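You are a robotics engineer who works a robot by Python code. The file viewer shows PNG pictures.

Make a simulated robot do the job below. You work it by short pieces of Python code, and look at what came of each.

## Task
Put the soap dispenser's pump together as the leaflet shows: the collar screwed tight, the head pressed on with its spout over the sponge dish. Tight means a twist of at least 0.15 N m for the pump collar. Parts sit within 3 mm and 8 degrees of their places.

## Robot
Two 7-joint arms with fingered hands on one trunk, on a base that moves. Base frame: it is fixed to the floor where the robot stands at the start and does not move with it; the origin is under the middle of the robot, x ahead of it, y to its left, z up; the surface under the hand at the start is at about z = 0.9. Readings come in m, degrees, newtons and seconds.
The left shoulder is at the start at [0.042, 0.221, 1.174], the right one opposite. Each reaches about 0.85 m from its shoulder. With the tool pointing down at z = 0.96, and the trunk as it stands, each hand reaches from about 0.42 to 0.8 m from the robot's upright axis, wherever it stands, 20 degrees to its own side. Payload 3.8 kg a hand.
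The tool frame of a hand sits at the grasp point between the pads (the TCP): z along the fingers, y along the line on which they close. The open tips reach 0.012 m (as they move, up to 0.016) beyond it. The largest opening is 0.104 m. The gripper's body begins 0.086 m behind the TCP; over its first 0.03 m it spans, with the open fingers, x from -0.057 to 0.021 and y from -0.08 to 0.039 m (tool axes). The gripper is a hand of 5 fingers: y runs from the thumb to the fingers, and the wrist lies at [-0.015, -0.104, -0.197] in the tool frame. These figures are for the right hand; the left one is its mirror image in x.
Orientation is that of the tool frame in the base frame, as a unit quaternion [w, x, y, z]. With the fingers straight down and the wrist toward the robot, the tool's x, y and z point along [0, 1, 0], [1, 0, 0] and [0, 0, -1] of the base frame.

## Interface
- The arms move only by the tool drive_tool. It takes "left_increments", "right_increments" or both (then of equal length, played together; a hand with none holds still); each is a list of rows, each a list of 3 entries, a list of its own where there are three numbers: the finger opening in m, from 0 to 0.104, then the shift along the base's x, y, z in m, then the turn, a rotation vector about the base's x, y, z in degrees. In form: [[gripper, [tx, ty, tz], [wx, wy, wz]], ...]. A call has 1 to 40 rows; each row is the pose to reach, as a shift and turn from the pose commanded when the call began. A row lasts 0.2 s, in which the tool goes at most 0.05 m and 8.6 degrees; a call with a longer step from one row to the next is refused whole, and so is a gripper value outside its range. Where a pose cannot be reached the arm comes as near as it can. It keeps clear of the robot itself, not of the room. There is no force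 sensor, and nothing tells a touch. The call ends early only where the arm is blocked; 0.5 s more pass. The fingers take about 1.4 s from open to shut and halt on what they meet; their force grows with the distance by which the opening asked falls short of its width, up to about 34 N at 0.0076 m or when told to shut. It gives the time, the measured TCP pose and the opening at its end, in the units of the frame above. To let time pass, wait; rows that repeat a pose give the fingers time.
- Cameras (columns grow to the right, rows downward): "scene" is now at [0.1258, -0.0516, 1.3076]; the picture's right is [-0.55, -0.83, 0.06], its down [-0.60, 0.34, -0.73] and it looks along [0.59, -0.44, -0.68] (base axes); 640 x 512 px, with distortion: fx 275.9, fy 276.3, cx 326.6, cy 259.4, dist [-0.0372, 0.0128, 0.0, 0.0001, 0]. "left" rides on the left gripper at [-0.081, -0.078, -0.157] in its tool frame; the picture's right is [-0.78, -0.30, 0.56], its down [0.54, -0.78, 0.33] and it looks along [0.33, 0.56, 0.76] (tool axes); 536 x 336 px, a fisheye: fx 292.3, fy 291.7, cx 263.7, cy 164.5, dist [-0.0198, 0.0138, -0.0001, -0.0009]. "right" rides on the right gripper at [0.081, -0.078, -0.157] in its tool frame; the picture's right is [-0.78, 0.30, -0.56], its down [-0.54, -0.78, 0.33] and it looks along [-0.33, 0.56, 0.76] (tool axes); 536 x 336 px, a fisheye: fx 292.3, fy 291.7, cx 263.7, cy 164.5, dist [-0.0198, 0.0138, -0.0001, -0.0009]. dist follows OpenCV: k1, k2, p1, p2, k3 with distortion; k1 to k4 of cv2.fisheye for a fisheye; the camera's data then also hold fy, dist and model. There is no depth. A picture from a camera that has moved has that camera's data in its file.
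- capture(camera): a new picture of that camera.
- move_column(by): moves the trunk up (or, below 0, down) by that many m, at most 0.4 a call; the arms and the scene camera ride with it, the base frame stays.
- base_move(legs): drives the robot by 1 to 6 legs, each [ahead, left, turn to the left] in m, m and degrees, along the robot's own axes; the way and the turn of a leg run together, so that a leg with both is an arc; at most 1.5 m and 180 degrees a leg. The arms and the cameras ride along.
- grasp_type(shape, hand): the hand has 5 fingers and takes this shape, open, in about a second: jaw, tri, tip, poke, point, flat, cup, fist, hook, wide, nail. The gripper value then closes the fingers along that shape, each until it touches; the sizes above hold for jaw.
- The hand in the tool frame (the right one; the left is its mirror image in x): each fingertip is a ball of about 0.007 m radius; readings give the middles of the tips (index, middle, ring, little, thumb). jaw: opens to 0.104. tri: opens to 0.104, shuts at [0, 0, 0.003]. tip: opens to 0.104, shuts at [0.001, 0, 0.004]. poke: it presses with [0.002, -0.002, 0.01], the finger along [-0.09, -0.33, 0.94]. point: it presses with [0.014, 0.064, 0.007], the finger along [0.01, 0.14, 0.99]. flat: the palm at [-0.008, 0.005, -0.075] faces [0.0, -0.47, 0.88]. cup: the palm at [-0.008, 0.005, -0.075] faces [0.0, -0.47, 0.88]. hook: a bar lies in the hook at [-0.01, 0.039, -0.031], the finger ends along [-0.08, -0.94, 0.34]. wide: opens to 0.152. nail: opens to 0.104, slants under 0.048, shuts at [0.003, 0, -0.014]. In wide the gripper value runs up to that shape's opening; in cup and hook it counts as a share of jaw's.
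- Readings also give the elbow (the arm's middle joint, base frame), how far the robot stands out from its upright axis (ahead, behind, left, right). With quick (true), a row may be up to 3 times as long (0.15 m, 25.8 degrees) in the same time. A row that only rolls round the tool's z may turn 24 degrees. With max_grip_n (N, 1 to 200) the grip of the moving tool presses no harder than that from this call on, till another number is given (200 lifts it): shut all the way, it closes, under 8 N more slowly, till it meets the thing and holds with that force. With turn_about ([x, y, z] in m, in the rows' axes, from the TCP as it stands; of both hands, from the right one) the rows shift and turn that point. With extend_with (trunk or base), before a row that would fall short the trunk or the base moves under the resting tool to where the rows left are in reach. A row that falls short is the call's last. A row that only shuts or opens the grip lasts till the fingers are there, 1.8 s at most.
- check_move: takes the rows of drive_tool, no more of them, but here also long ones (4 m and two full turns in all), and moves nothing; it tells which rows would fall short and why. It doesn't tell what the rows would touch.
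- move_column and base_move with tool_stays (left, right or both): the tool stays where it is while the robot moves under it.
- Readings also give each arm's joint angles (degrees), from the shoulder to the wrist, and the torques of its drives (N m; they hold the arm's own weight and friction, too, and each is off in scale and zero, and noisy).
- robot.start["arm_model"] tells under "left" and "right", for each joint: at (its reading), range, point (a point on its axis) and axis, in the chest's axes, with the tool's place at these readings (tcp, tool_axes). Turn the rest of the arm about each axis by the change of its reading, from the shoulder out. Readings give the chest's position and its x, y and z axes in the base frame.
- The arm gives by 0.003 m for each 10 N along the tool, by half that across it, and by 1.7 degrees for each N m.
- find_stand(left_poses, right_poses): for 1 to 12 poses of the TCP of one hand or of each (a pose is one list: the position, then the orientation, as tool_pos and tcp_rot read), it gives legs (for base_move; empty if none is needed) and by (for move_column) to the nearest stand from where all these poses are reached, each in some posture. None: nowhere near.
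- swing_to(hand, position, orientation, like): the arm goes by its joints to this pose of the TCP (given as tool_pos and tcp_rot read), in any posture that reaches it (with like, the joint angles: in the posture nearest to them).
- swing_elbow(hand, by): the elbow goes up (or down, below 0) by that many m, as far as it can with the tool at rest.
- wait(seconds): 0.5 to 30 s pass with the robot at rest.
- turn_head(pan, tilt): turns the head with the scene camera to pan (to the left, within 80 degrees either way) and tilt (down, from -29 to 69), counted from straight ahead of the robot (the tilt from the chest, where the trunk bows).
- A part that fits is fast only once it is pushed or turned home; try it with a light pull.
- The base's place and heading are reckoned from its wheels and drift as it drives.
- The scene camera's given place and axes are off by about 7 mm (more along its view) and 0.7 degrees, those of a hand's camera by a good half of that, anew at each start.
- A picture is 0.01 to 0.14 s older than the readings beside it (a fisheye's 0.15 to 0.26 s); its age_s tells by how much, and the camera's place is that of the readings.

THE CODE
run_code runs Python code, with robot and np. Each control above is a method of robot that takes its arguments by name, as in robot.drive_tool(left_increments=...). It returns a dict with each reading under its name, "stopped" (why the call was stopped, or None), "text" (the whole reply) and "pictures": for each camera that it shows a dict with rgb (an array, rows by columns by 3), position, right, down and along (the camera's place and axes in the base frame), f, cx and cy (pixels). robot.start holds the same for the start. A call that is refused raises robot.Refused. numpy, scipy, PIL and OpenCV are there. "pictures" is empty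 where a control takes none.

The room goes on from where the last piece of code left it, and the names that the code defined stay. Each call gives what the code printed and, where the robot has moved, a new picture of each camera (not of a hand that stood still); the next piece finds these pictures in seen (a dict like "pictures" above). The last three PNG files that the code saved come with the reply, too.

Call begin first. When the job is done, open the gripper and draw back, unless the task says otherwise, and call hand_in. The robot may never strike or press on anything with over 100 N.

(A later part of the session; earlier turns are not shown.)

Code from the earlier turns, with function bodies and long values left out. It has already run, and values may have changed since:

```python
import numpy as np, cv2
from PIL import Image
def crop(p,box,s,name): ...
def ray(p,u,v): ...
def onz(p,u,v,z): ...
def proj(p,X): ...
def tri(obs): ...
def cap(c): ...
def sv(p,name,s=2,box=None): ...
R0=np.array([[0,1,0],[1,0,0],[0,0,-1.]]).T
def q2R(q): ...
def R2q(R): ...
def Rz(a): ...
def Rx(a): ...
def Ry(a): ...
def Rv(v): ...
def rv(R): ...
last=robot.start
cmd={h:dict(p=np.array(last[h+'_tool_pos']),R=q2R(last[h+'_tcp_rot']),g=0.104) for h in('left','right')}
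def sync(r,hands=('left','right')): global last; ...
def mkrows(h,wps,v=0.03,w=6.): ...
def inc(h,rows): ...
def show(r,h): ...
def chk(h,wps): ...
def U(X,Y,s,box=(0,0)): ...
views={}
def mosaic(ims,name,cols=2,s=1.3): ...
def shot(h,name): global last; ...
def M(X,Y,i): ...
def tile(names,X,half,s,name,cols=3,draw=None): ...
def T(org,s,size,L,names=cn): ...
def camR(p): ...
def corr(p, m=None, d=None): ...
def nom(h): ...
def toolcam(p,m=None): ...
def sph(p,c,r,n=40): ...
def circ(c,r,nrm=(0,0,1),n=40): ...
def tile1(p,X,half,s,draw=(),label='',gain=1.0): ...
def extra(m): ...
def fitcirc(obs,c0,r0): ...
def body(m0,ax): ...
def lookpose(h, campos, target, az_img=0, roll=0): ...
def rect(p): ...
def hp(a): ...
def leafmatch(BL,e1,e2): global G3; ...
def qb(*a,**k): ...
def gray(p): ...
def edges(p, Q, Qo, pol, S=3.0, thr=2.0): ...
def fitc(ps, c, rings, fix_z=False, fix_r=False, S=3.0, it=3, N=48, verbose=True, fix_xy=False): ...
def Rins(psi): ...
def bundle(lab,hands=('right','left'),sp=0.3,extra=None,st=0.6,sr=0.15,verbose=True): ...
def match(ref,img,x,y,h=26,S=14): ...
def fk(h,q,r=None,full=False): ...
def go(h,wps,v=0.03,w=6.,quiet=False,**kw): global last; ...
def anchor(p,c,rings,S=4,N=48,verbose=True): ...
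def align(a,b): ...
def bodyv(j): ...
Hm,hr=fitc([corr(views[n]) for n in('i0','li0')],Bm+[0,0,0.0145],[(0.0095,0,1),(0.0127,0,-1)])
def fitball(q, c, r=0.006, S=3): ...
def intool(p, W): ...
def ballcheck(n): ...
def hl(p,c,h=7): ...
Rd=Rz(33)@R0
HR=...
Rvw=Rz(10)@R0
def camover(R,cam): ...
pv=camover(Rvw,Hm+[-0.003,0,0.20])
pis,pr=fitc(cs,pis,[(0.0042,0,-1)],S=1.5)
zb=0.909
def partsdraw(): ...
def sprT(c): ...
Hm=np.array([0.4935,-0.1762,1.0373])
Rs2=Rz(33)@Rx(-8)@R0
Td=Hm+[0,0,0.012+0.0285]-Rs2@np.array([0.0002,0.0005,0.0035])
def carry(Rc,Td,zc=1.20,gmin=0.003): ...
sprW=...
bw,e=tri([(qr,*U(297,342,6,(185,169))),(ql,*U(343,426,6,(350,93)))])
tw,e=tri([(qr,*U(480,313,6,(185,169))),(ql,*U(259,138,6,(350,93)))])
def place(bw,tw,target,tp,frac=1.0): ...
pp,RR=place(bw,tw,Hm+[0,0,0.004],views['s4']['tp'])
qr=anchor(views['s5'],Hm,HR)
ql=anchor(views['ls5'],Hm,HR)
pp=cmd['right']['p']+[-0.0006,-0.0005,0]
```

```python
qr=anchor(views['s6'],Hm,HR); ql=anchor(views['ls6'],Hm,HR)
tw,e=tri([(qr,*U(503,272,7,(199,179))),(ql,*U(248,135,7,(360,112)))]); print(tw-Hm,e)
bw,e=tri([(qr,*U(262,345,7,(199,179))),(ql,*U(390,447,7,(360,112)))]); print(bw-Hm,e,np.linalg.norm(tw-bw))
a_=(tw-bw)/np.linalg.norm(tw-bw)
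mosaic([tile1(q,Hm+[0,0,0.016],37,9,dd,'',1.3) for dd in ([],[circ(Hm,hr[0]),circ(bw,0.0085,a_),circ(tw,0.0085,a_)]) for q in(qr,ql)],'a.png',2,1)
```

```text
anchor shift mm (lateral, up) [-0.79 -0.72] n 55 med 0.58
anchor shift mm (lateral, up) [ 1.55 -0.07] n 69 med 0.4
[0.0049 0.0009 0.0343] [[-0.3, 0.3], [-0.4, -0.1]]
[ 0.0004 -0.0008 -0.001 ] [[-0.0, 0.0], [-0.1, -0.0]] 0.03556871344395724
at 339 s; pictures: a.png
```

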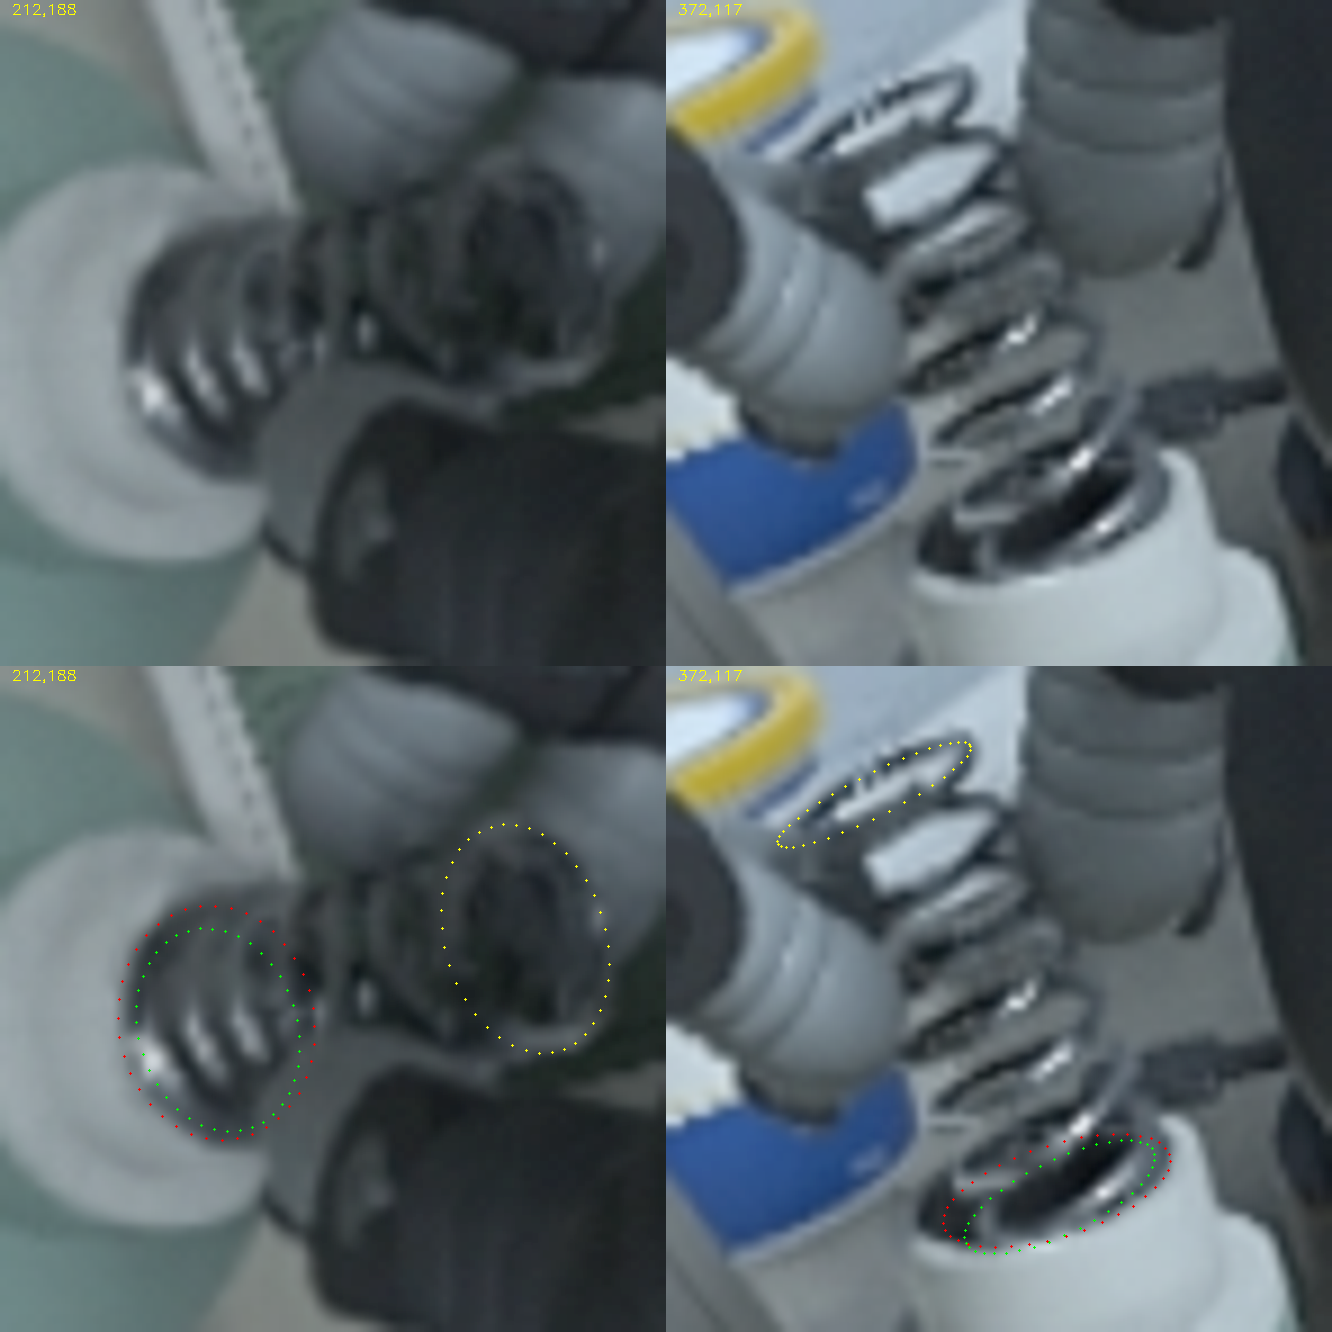

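```python
ql=corr(views['ls6']); 
tw,e=tri([(qr,*U(503,272,7,(199,179))),(ql,*U(248,135,7,(360,112)))]); print(tw-Hm,e)
bw,e=tri([(qr,*U(262,345,7,(199,179))),(ql,*U(390,447,7,(360,112)))]); print(bw-Hm,e)
p0=cmd['right']['p'].copy()
pp,RR=place(bw,tw,Hm+[0.0003,0.0002,-0.0005],views['s6']['tp'],0.85)
r=go('right',[(p0+[0.0015,0.001,0.0005],),(None,),(pp,RR),(None,)],v=0.002,w=2)
shot('right','s7'); shot('left','ls7')
mosaic([tile1(corr(views[n]),Hm+[0,0,0.016],37,9,[circ(Hm,hr[0])],'',1.3) for n in('s7','ls7')],'a.png',2,1)
```

```text
[0.0037 0.0009 0.0347] [[-1.0, 1.1], [-1.3, -0.3]]
[-0.0007 -0.0008 -0.0005] [[-0.7, 0.7], [-1.0, -0.2]]
turn [ 2.337 -6.063  0.   ]
right t 340.7 pos [0.4906, -0.1748, 1.0644] err mm [ 2.   1.4 -1.3] rot err [ 0.3  0.1 -0.4] grip 0.0112 q [118.5, 34.3, -95.1, 119.1, 69.9, -68.8, 57.0] stopped: None
at 342 s; pictures: scene, right, a.png
```

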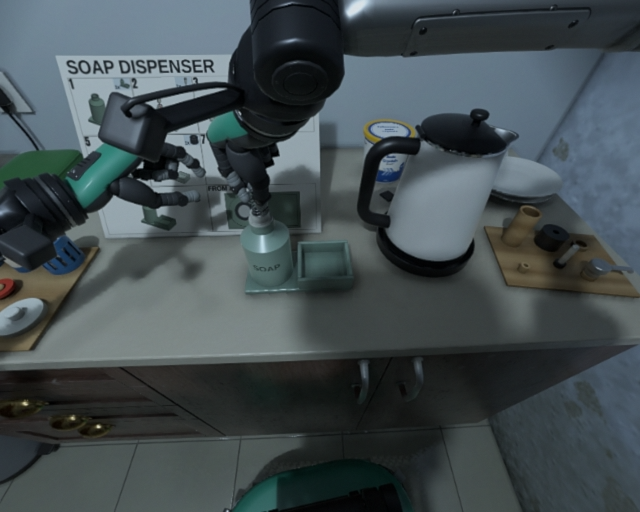

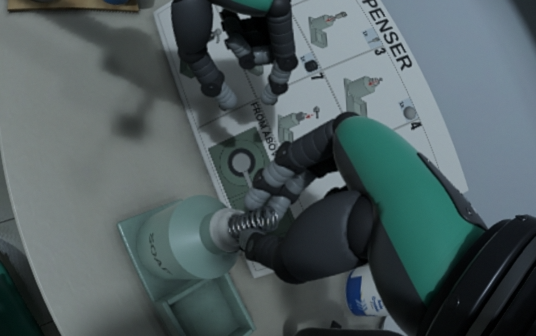

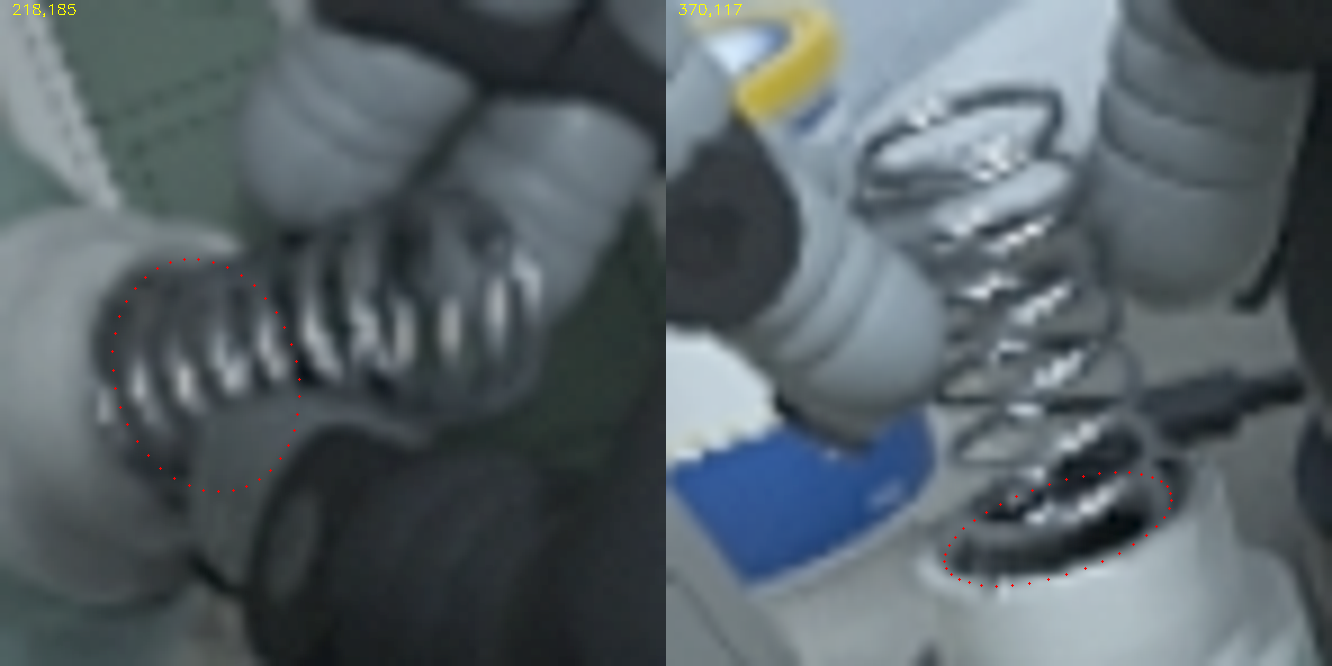

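```python
qr=corr(views['s7']); ql=corr(views['ls7'])
# anchor the right view by hand: the bore's centre shows at (186,378) in the tile
def anchor_px(q,uv,c):
    q=dict(q); d_=ray(q,*uv); q['position']=c-d_*np.linalg.norm(c-q['position']); return q
qr=anchor_px(qr,U(186,378,9,(218,185)),Hm)
tw,e=tri([(qr,*U(462,302,9,(218,185))),(ql,*U(292,150,9,(370,117)))]); print(tw-Hm,e)
bw,e=tri([(qr,*U(186,378,9,(218,185))),(ql,*U(392,528,9,(370,117)))]); print(bw-Hm,e,np.linalg.norm(tw-bw))
a_=(tw-bw)/np.linalg.norm(tw-bw)
mosaic([tile1(q,Hm+[0,0,0.012],48,7,dd,'',1.3) for dd in ([],[circ(Hm,hr[0]),circ(bw,0.0085,a_),circ(tw,0.0085,a_),circ(Hm,hr[1])]) for q in(qr,ql)],'a.png',2,1)
```

```text
[-0.0007 -0.0002  0.0319] [[-0.8, 0.8], [-1.0, -0.4]]
[ 0.     -0.     -0.0001] [[-0.0, 0.0], [-0.0, -0.0]] 0.03195979086074474
at 342 s; pictures: a.png
```

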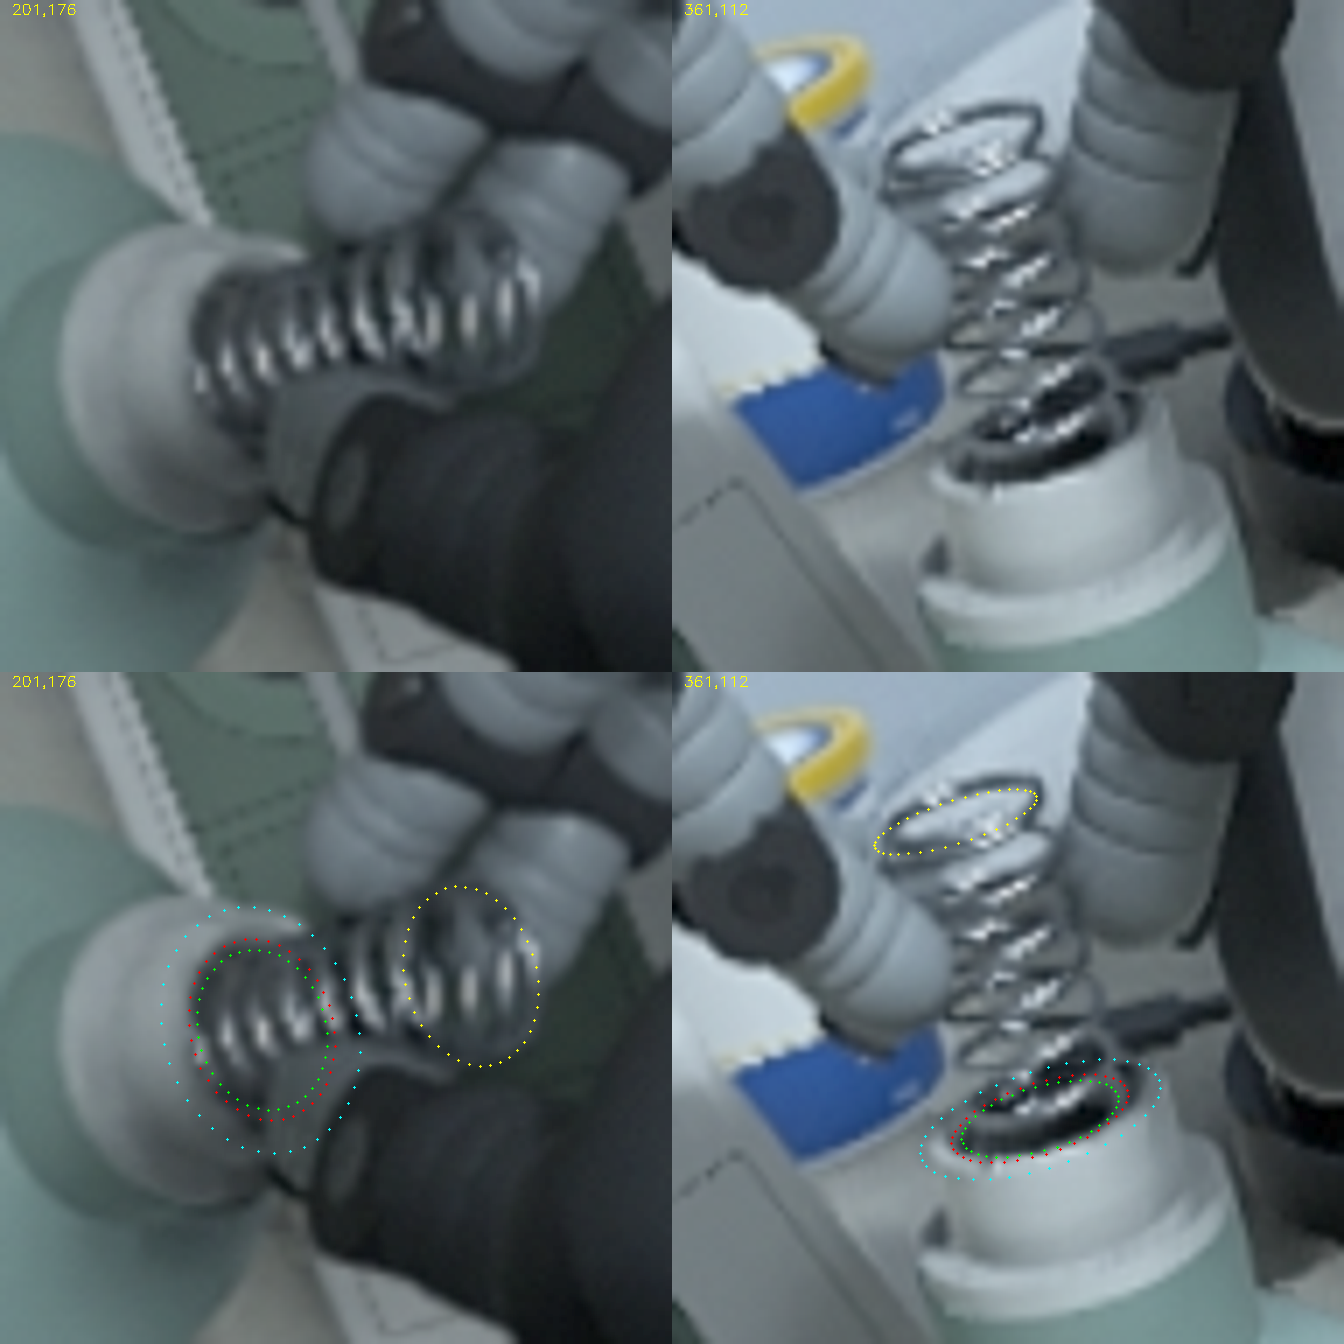

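```python
r=go('right',[(cmd['right']['p']+[0,0,-0.006],)],v=0.002)
shot('left','ls8')
r=go('right',[(cmd['right']['p']+[0,0,-0.006],)],v=0.002)
shot('left','ls9')
mosaic([tile1(corr(views[n]),Hm+[0,0,0.012],48,7,[circ(Hm+[0,0,h],0.0085)],'',1.3) for n,h in(('ls8',0.026),('ls9',0.020))],'a.png',2,1)
```

```text
right t 342.7 pos [0.4911, -0.1752, 1.059] err mm [ 2.5  1.  -0.7] rot err [ 0.3  0.1 -0.4] grip 0.0104 q [118.0, 34.3, -95.5, 119.5, 69.0, -68.6, 57.5] stopped: None
right t 344.3 pos [0.4909, -0.1749, 1.0547] err mm [2.3 1.3 1. ] rot err [ 0.3  0.1 -0.4] grip 0.0093 q [117.5, 34.0, -95.9, 119.4, 68.2, -68.4, 57.9] stopped: None
at 345 s; pictures: scene, right, a.png
```

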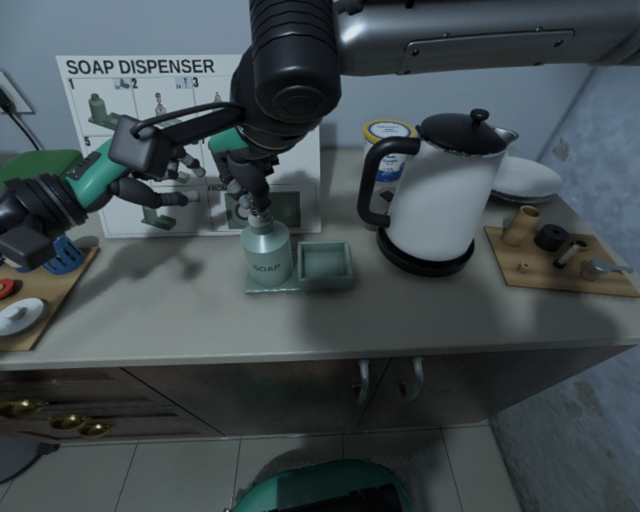

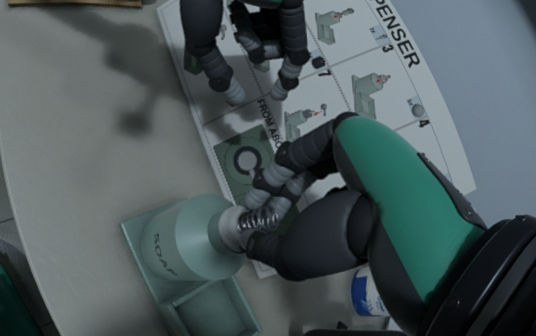

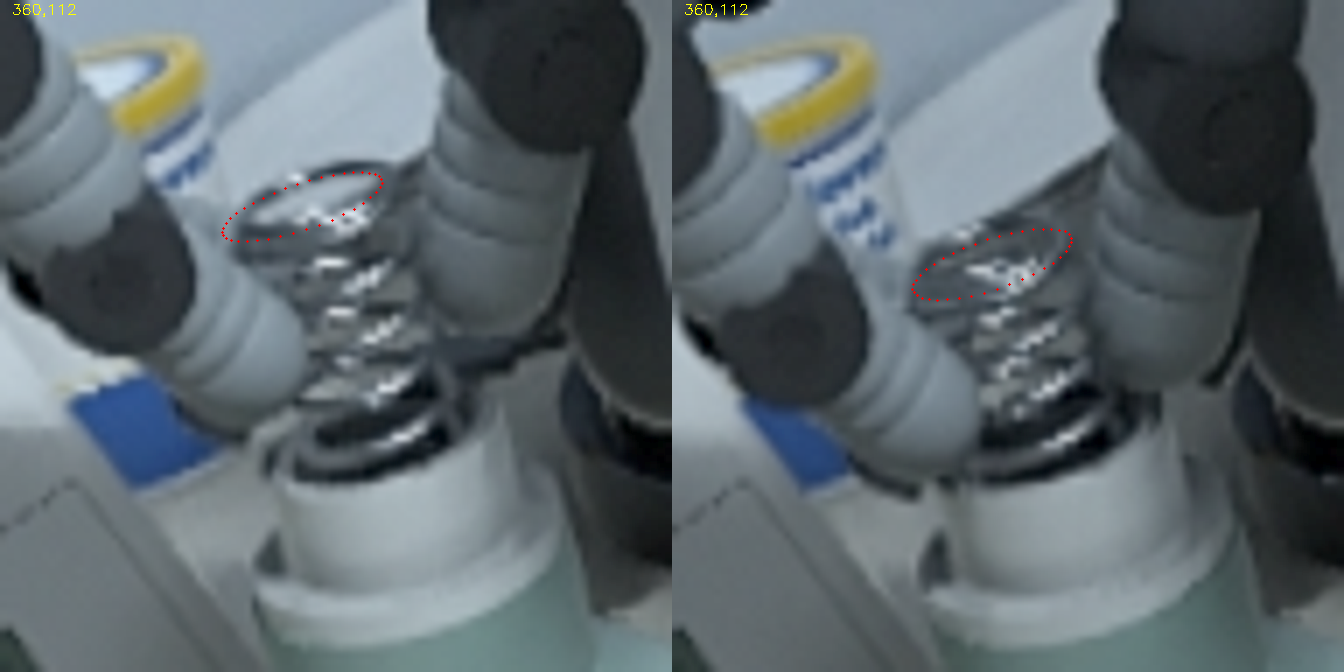

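```python
r=go('right',[(None,None,0.02),(None,),(None,),(None,None,0.026),(None,),(None,)])
shot('left','ls10')
r=go('right',[(cmd['right']['p']+[0,0,0.035],)],v=0.01)
r=go('right',[([0.52,-0.2,1.09],Rz(20)@R0),(pv,Rvw)],v=0.02)
p=shot('right','n1'); q=corr(p)
mosaic([tile1(corr(views['ls10']),Hm+[0,0,0.012],40,8,[],'',1.3),tile1(q,Hm,32,10,[],'',1.8)],'a.png',2,1)
```

```text
right t 347.2 pos [0.4908, -0.1748, 1.0548] err mm [2.2 1.4 1.1] rot err [ 0.3  0.1 -0.4] grip 0.0251 q [117.4, 34.0, -95.9, 119.4, 68.2, -68.4, 57.9] stopped: None
right t 349.0 pos [0.491, -0.1739, 1.0887] err mm [2.4 2.3 0. ] rot err [ 0.3  0.  -0.4] grip 0.0251 q [120.7, 34.0, -93.4, 117.6, 73.6, -70.1, 55.0] stopped: None
right t 351.3 pos [0.5823, -0.2437, 1.0807] err mm [ 1.  -0.2  0.4] rot err [ 0.2 -0.1 -0.4] grip 0.0251 q [117.8, 35.9, -96.2, 100.9, 76.6, -72.1, 59.5] stopped: None
at 352 s; pictures: scene, right, a.png
```

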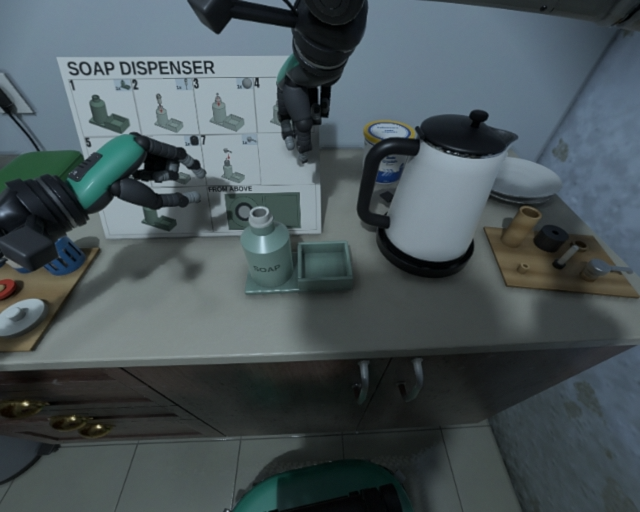

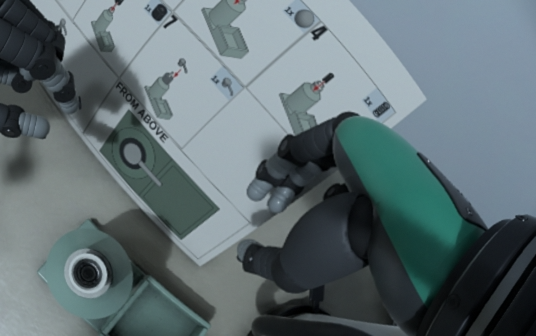

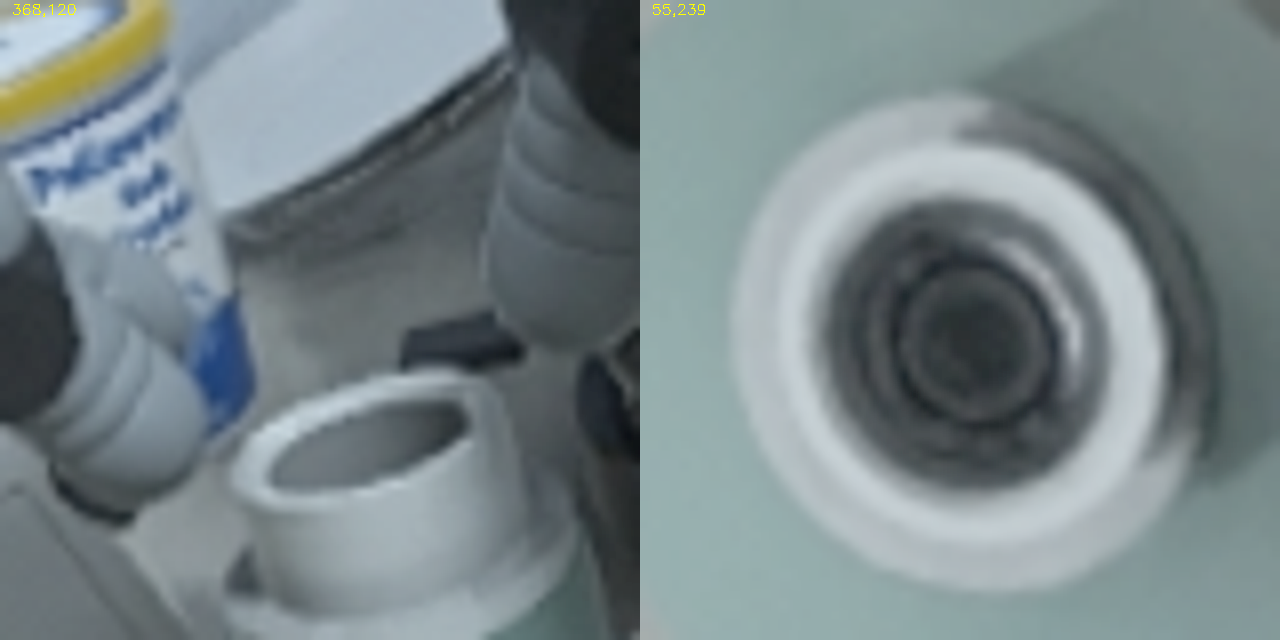

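```python
def back(Rc):
    return go('right',[([0.50,-0.24,1.17],Rz(25)@R0),([0.45,-0.35,1.2],Rd),([0.43,-0.58,1.2],),([0.42,-0.65,1.08],Rc)])
r=back(Rz(50)@R0); print(r['right_elbow'])
Rq=Rz(70)@Ry(-3)@R0; PCp=np.array([0.0002,0.0015,0.0036])
Gp=np.array([pis[0],pis[1],zb+0.027]); Tp=Gp-Rq@PCp
r=go('right',[(Tp+[0,0,0.07],Rq,0.022),(Tp+[0,0,0.035],Rq)],v=0.015); print(r['right_elbow'])
p=shot('right','t0'); q=corr(p); print(p['tips'][[0,1,4]].tolist(),'in tool',intool(p,Gp),p['tR'].T@(Gp-p['tp']))
def pisW(b,a=np.array([0,0,1.])): return [circ(b,0.0088,a),circ(b+a*0.007,0.0088,a),circ(b+a*0.048,0.0046,a,20)]
Image.fromarray(tile1(q,Gp,70,6,pisW(np.array([pis[0],pis[1],zb])),'',1.3)).save('a.png')
```

```text
right t 357.1 pos [0.4199, -0.6502, 1.0835] err mm [-0.1 -0.2  3.5] rot err [ 0.3 -0.1 -0.1] grip 0.0251 q [109.4, 99.3, -81.2, 98.0, 119.3, -85.9, -46.8] stopped: None
[0.0595, -0.7077, 1.1624]
right t 359.4 pos [0.423, -0.6827, 0.9736] err mm [ 2.9  2.4 -0.9] rot err [ 0.1 -0.1 -0.3] grip 0.0231 q [99.6, 95.4, -91.6, 84.5, 129.5, -84.4, -82.2] stopped: None
[0.0799, -0.707, 1.16]
[[0.0083, 0.0187, 0.0041], [-0.0089, 0.0186, 0.0039], [0.0005, -0.0202, 0.0033]] in tool [ 0.0005 -0.0035  0.038 ] [ 0.002  -0.0037  0.0377]
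at 360 s; pictures: scene, right, a.png
```

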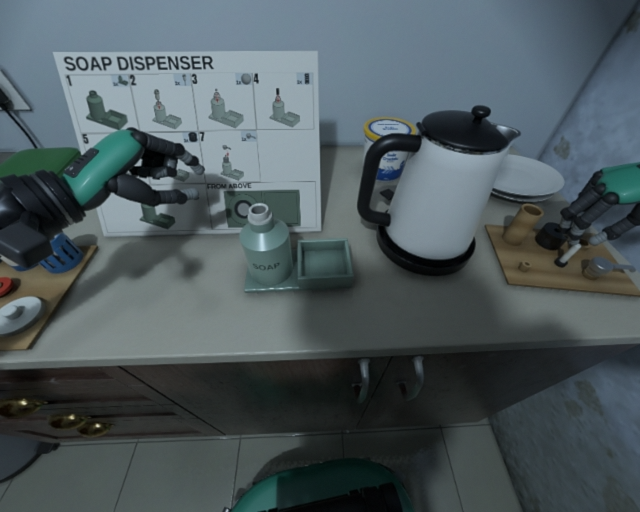

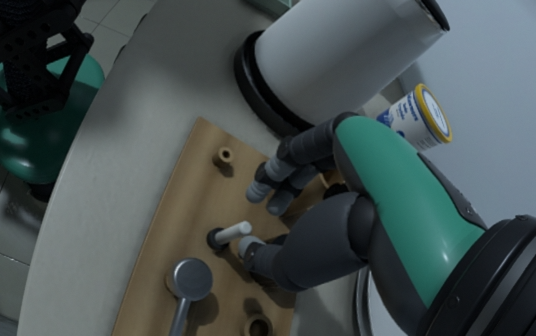

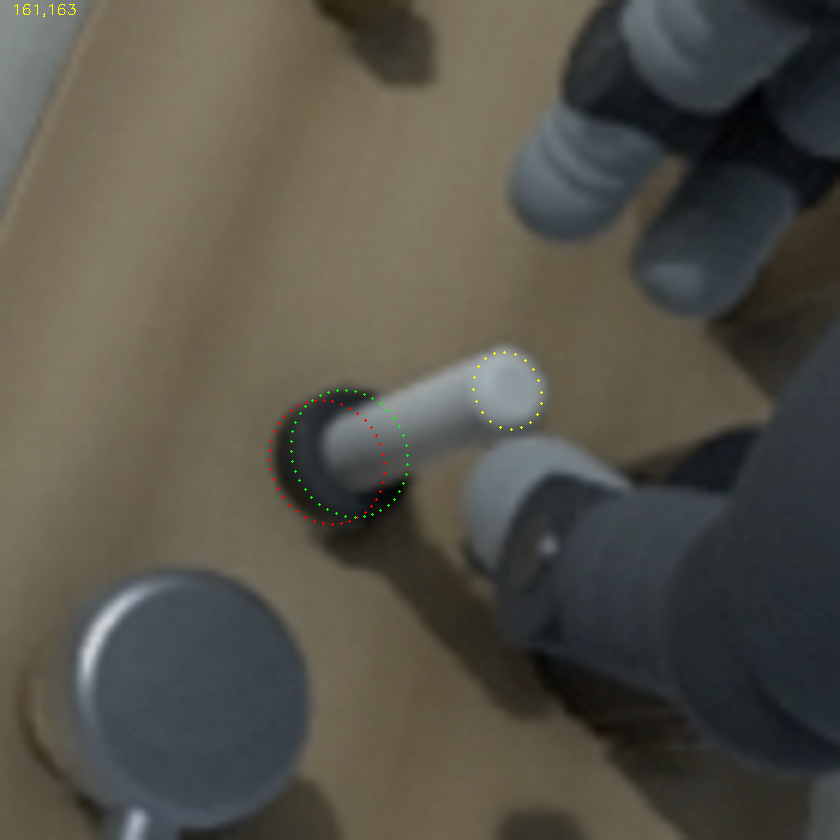

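```python
Tn=cmd['right']['p']+Rq@(np.array([0.0006,-0.0033,0.0378])-PCp); print(Tn,Tp)
r=go('right',[(Tn+[0,0,0.028],),(Tn,)],v=0.007)
p=shot('right','t1'); t=toolcam(p); print('in tool',intool(p,Gp),p['tR'].T@(Gp-p['tp']))
upT=Rq.T@[0,0,1.]
mosaic([tile1(t,PCp,48,7,[],'',1.3),tile1(t,PCp,48,7,pisW(PCp-upT*0.027,upT),'',1.3)],'a.png',2,1)
```

```text
[ 0.4187 -0.6878  0.9401] [ 0.4201 -0.6851  0.9395]
right t 361.5 pos [0.4212, -0.686, 0.9397] err mm [ 2.5  1.8 -0.4] rot err [ 0.1 -0.1 -0.3] grip 0.0231 q [96.4, 95.3, -94.4, 83.9, 130.9, -80.3, -86.4] stopped: None
in tool [-0.0015  0.0024  0.0045] [0.0016 0.0018 0.0041]
at 362 s; pictures: scene, right, a.png
```

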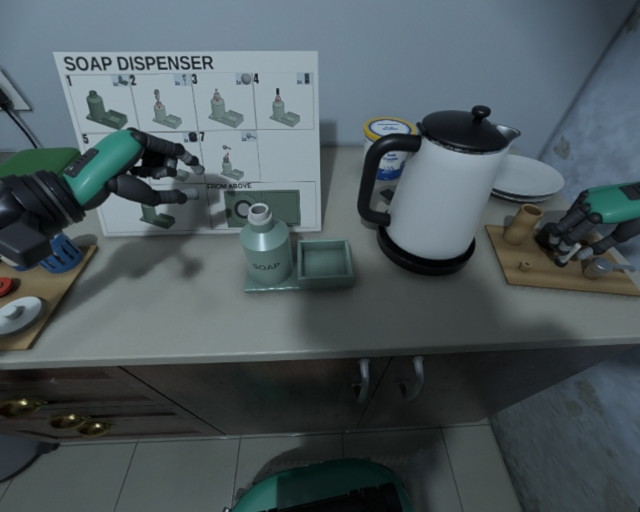

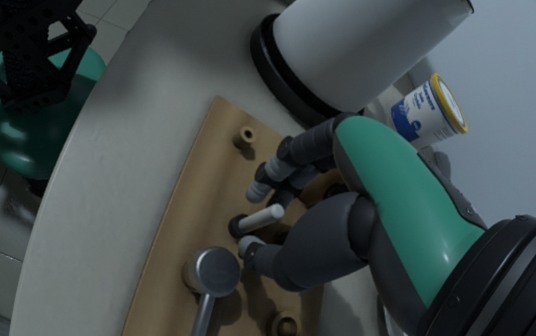

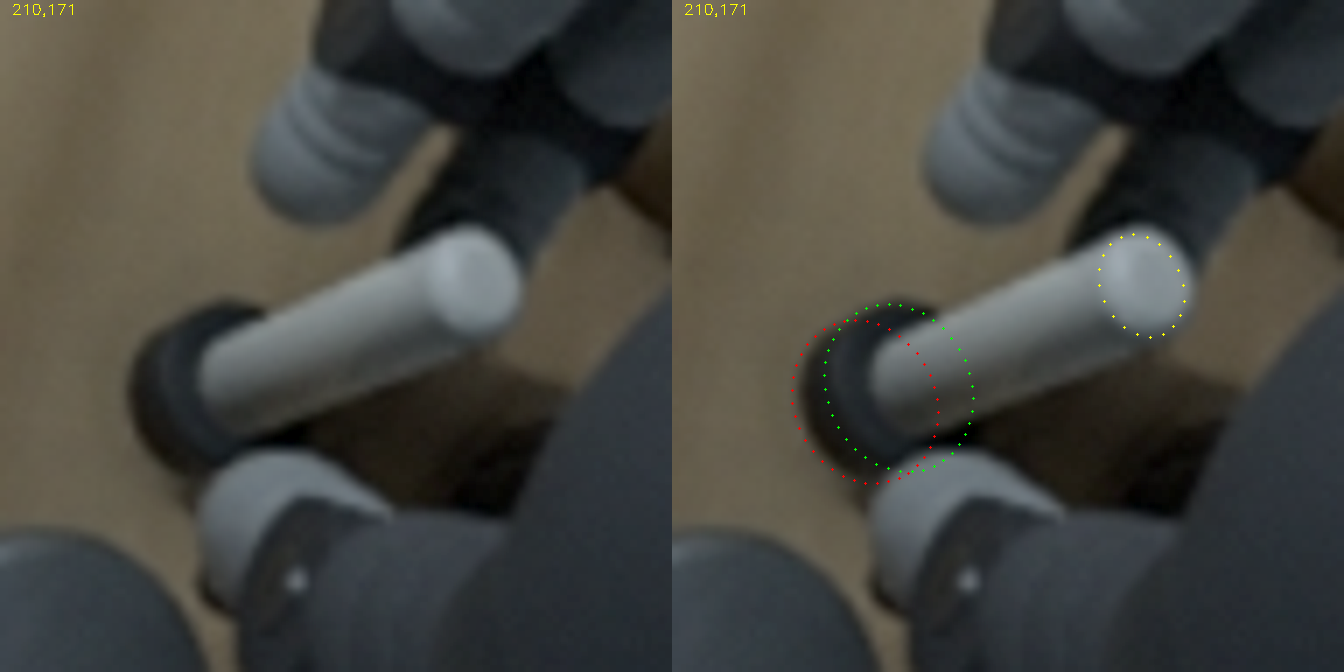

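```python
r=go('right',[(None,None,0.013),(None,),(None,None,0.0),(None,),(None,)],max_grip_n=4)
p=shot('right','t2'); print(p['tips'][[0,1,4]].tolist(),last['right_grip_width'])
r=go('right',[(cmd['right']['p']+[0,0,0.006],)],v=0.003)
robot.wait(seconds=3)
p=shot('right','t3'); print(p['tips'][[0,1,4]].tolist(),last['right_grip_width'])
mosaic([tile1(toolcam(views[n]),PCp,48,7,pisW(PCp-upT*0.027,upT),n,1.3) for n in('t2','t3')],'a.png',2,1)
```

```text
right t 364.2 pos [0.4212, -0.6859, 0.94] err mm [ 2.5  1.9 -0.1] rot err [ 0.1 -0.1 -0.3] grip 0.0 q [96.5, 95.3, -94.3, 83.9, 130.9, -80.3, -86.4] stopped: None
[[0.0097, 0.006, 0.0041], [-0.0078, 0.0075, 0.0036], [-0.0009, -0.0088, 0.003]] 0.0
right t 365.4 pos [0.4216, -0.6867, 0.946] err mm [ 2.9  1.1 -0.1] rot err [ 0.1 -0.1 -0.3] grip 0.0 q [96.7, 95.4, -93.7, 83.9, 130.7, -81.1, -85.8] stopped: None
[[0.0097, 0.006, 0.0041], [-0.0078, 0.0075, 0.0036], [-0.0009, -0.0088, 0.003]] 0.0
at 369 s; pictures: scene, right, a.png
```

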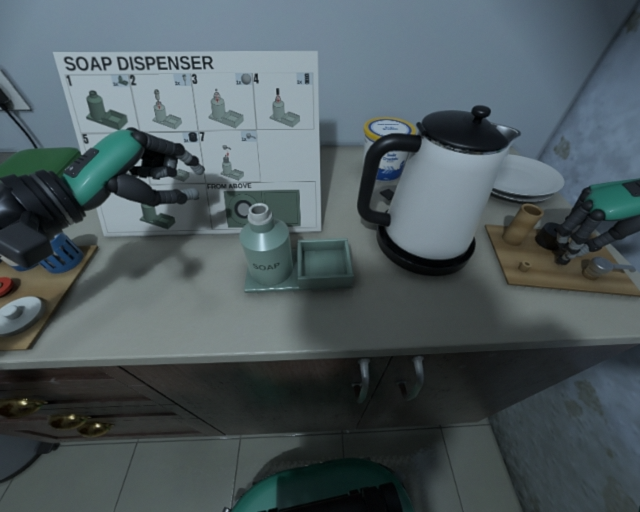

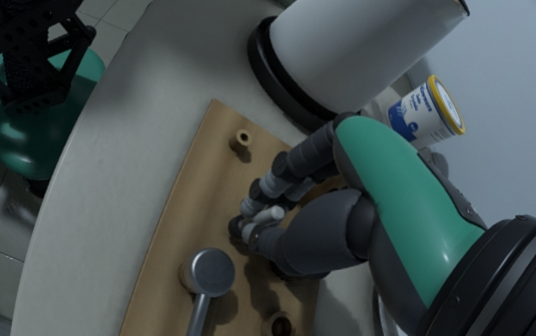

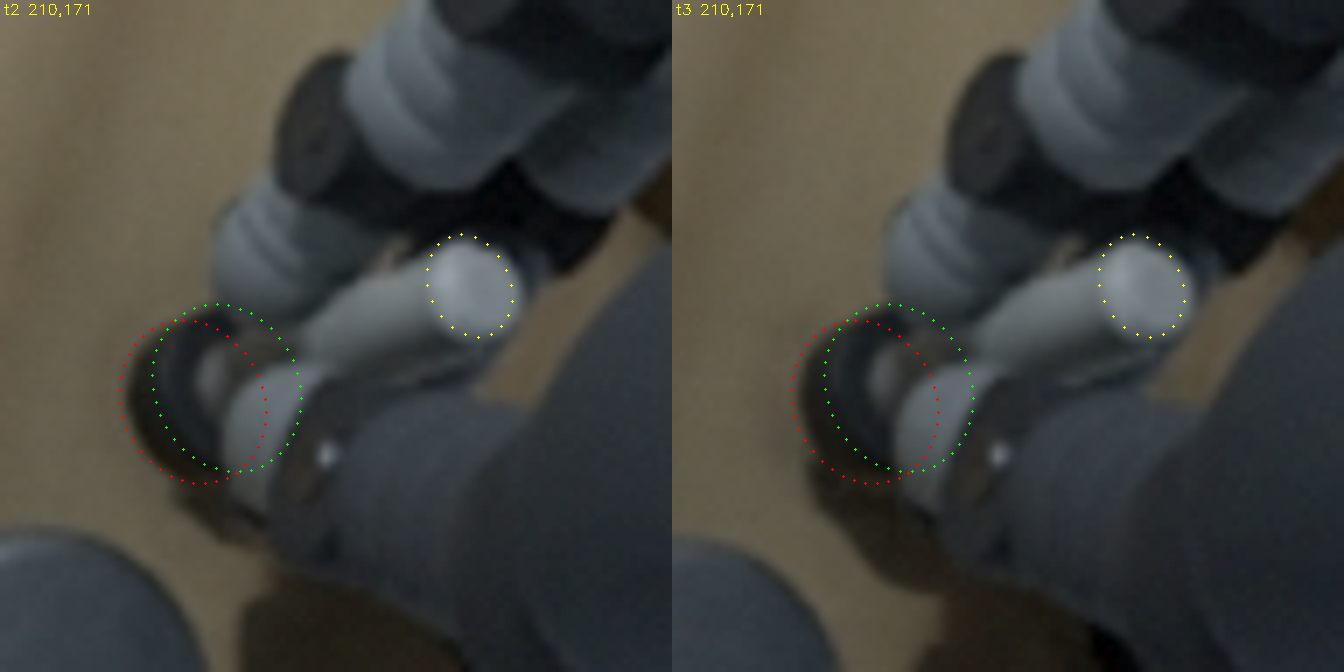

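```python
Rq2=Rz(33)@Ry(-3)@R0
Td=Hm+[0,0,0.010+0.027]-Rq2@np.array([-0.0005,0.001,0.0036])
if carry(Rq2,Td,gmin=-1):
    shot('right','t4'); shot('left','lt4')
    qr=anchor(views['t4'],Hm,HR); ql=anchor(views['lt4'],Hm,HR)
    mosaic([tile1(q,Hm+[0,0,0.025],56,6,dd,'',1.2) for dd in([],[circ(Hm,hr[0]),circ(Hm,hr[1])]+pisW(Hm+[0,0,0.010])) for q in(qr,ql)],'a.png',2,1)
```

```text
every row is in reach
right fingertips at the last pose, as now bent (base frame): [[0.494, -0.164, 1.074], [0.504, -0.178, 1.074], [0.499, -0.201, 1.141], [0.505, -0.212, 1.146], [0.486, -0.18, 1.075]]
right t 378.7 pos [0.4954, -0.1743, 1.076] err mm [ 3.2  2.1 -1.8] rot err [ 0.3  0.1 -0.1] grip 0.0 q [104.8, 36.2, -78.1, 115.6, 72.7, -74.8, 49.5] stopped: None
[0.33, -0.5611, 1.1948]
anchor shift mm (lateral, up) [-1.96  0.62] n 63 med 0.39
anchor shift mm (lateral, up) [0.35 0.06] n 79 med 0.5
at 380 s; pictures: scene, right, a.png
```

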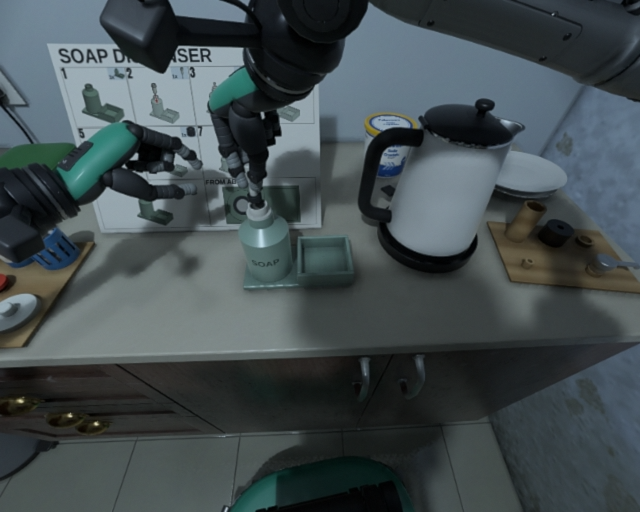

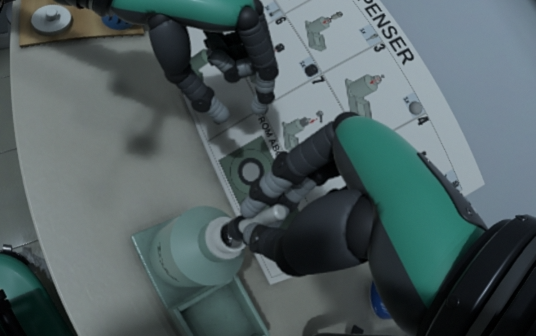

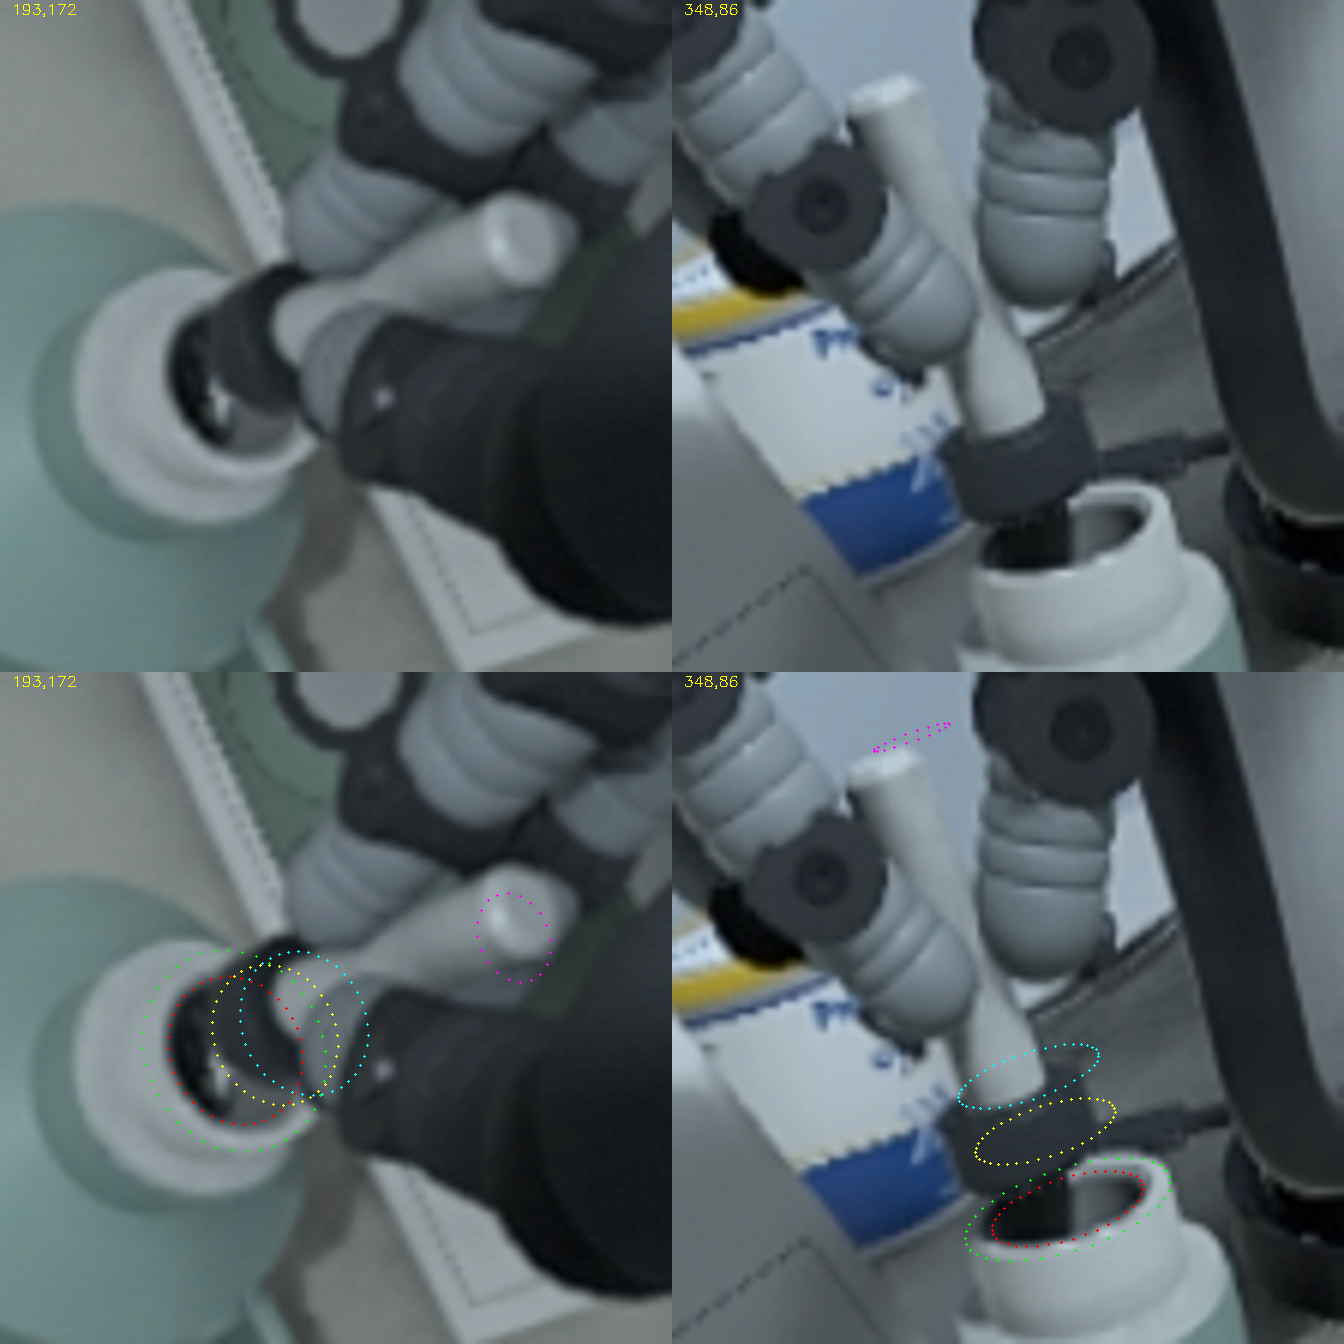

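```python
tw,e=tri([(qr,*U(522,241,6,(193,172))),(ql,*U(213,97,6,(348,86)))]); print(tw-Hm,e)
bw,e=tri([(qr,*U(272,338,6,(193,172))),(ql,*U(359,483,6,(348,86)))]); print(bw-Hm,e,np.linalg.norm(tw-bw))
pp,RR=place(bw,tw,Hm+[0,0,0.003],views['t4']['tp'])
r=go('right',[(pp+[0,0,0.003],RR),(pp,)],v=0.003,w=2)
shot('right','t5'); shot('left','lt5')
qr=anchor(views['t5'],Hm,HR); ql=anchor(views['lt5'],Hm,HR)
mosaic([tile1(q,Hm+[0,0,0.004],28,12,dd,'',1.3) for dd in([],[circ(Hm,hr[0]),circ(Hm,hr[1])]+pisW(Hm+[0,0,0.003])) for q in(qr,ql)],'a.png',2,1)
```

```text
[0.0045 0.0011 0.0555] [[-0.1, 0.2], [-0.2, -0.1]]
[0.0019 0.0024 0.0082] [[-0.4, 0.6], [-0.7, -0.2]] 0.0473820171277695
turn [-1.6   -3.136  0.   ]
right t 380.7 pos [0.4904, -0.1768, 1.0718] err mm [ 1.7  1.2 -0.8] rot err [ 0.2  0.  -0.2] grip 0.0 q [105.2, 36.6, -79.1, 118.6, 68.9, -75.6, 51.3] stopped: None
anchor shift mm (lateral, up) [-1.51 -0.19] n 55 med 0.39
anchor shift mm (lateral, up) [0.41 0.25] n 58 med 0.3
at 382 s; pictures: scene, right, a.png
```

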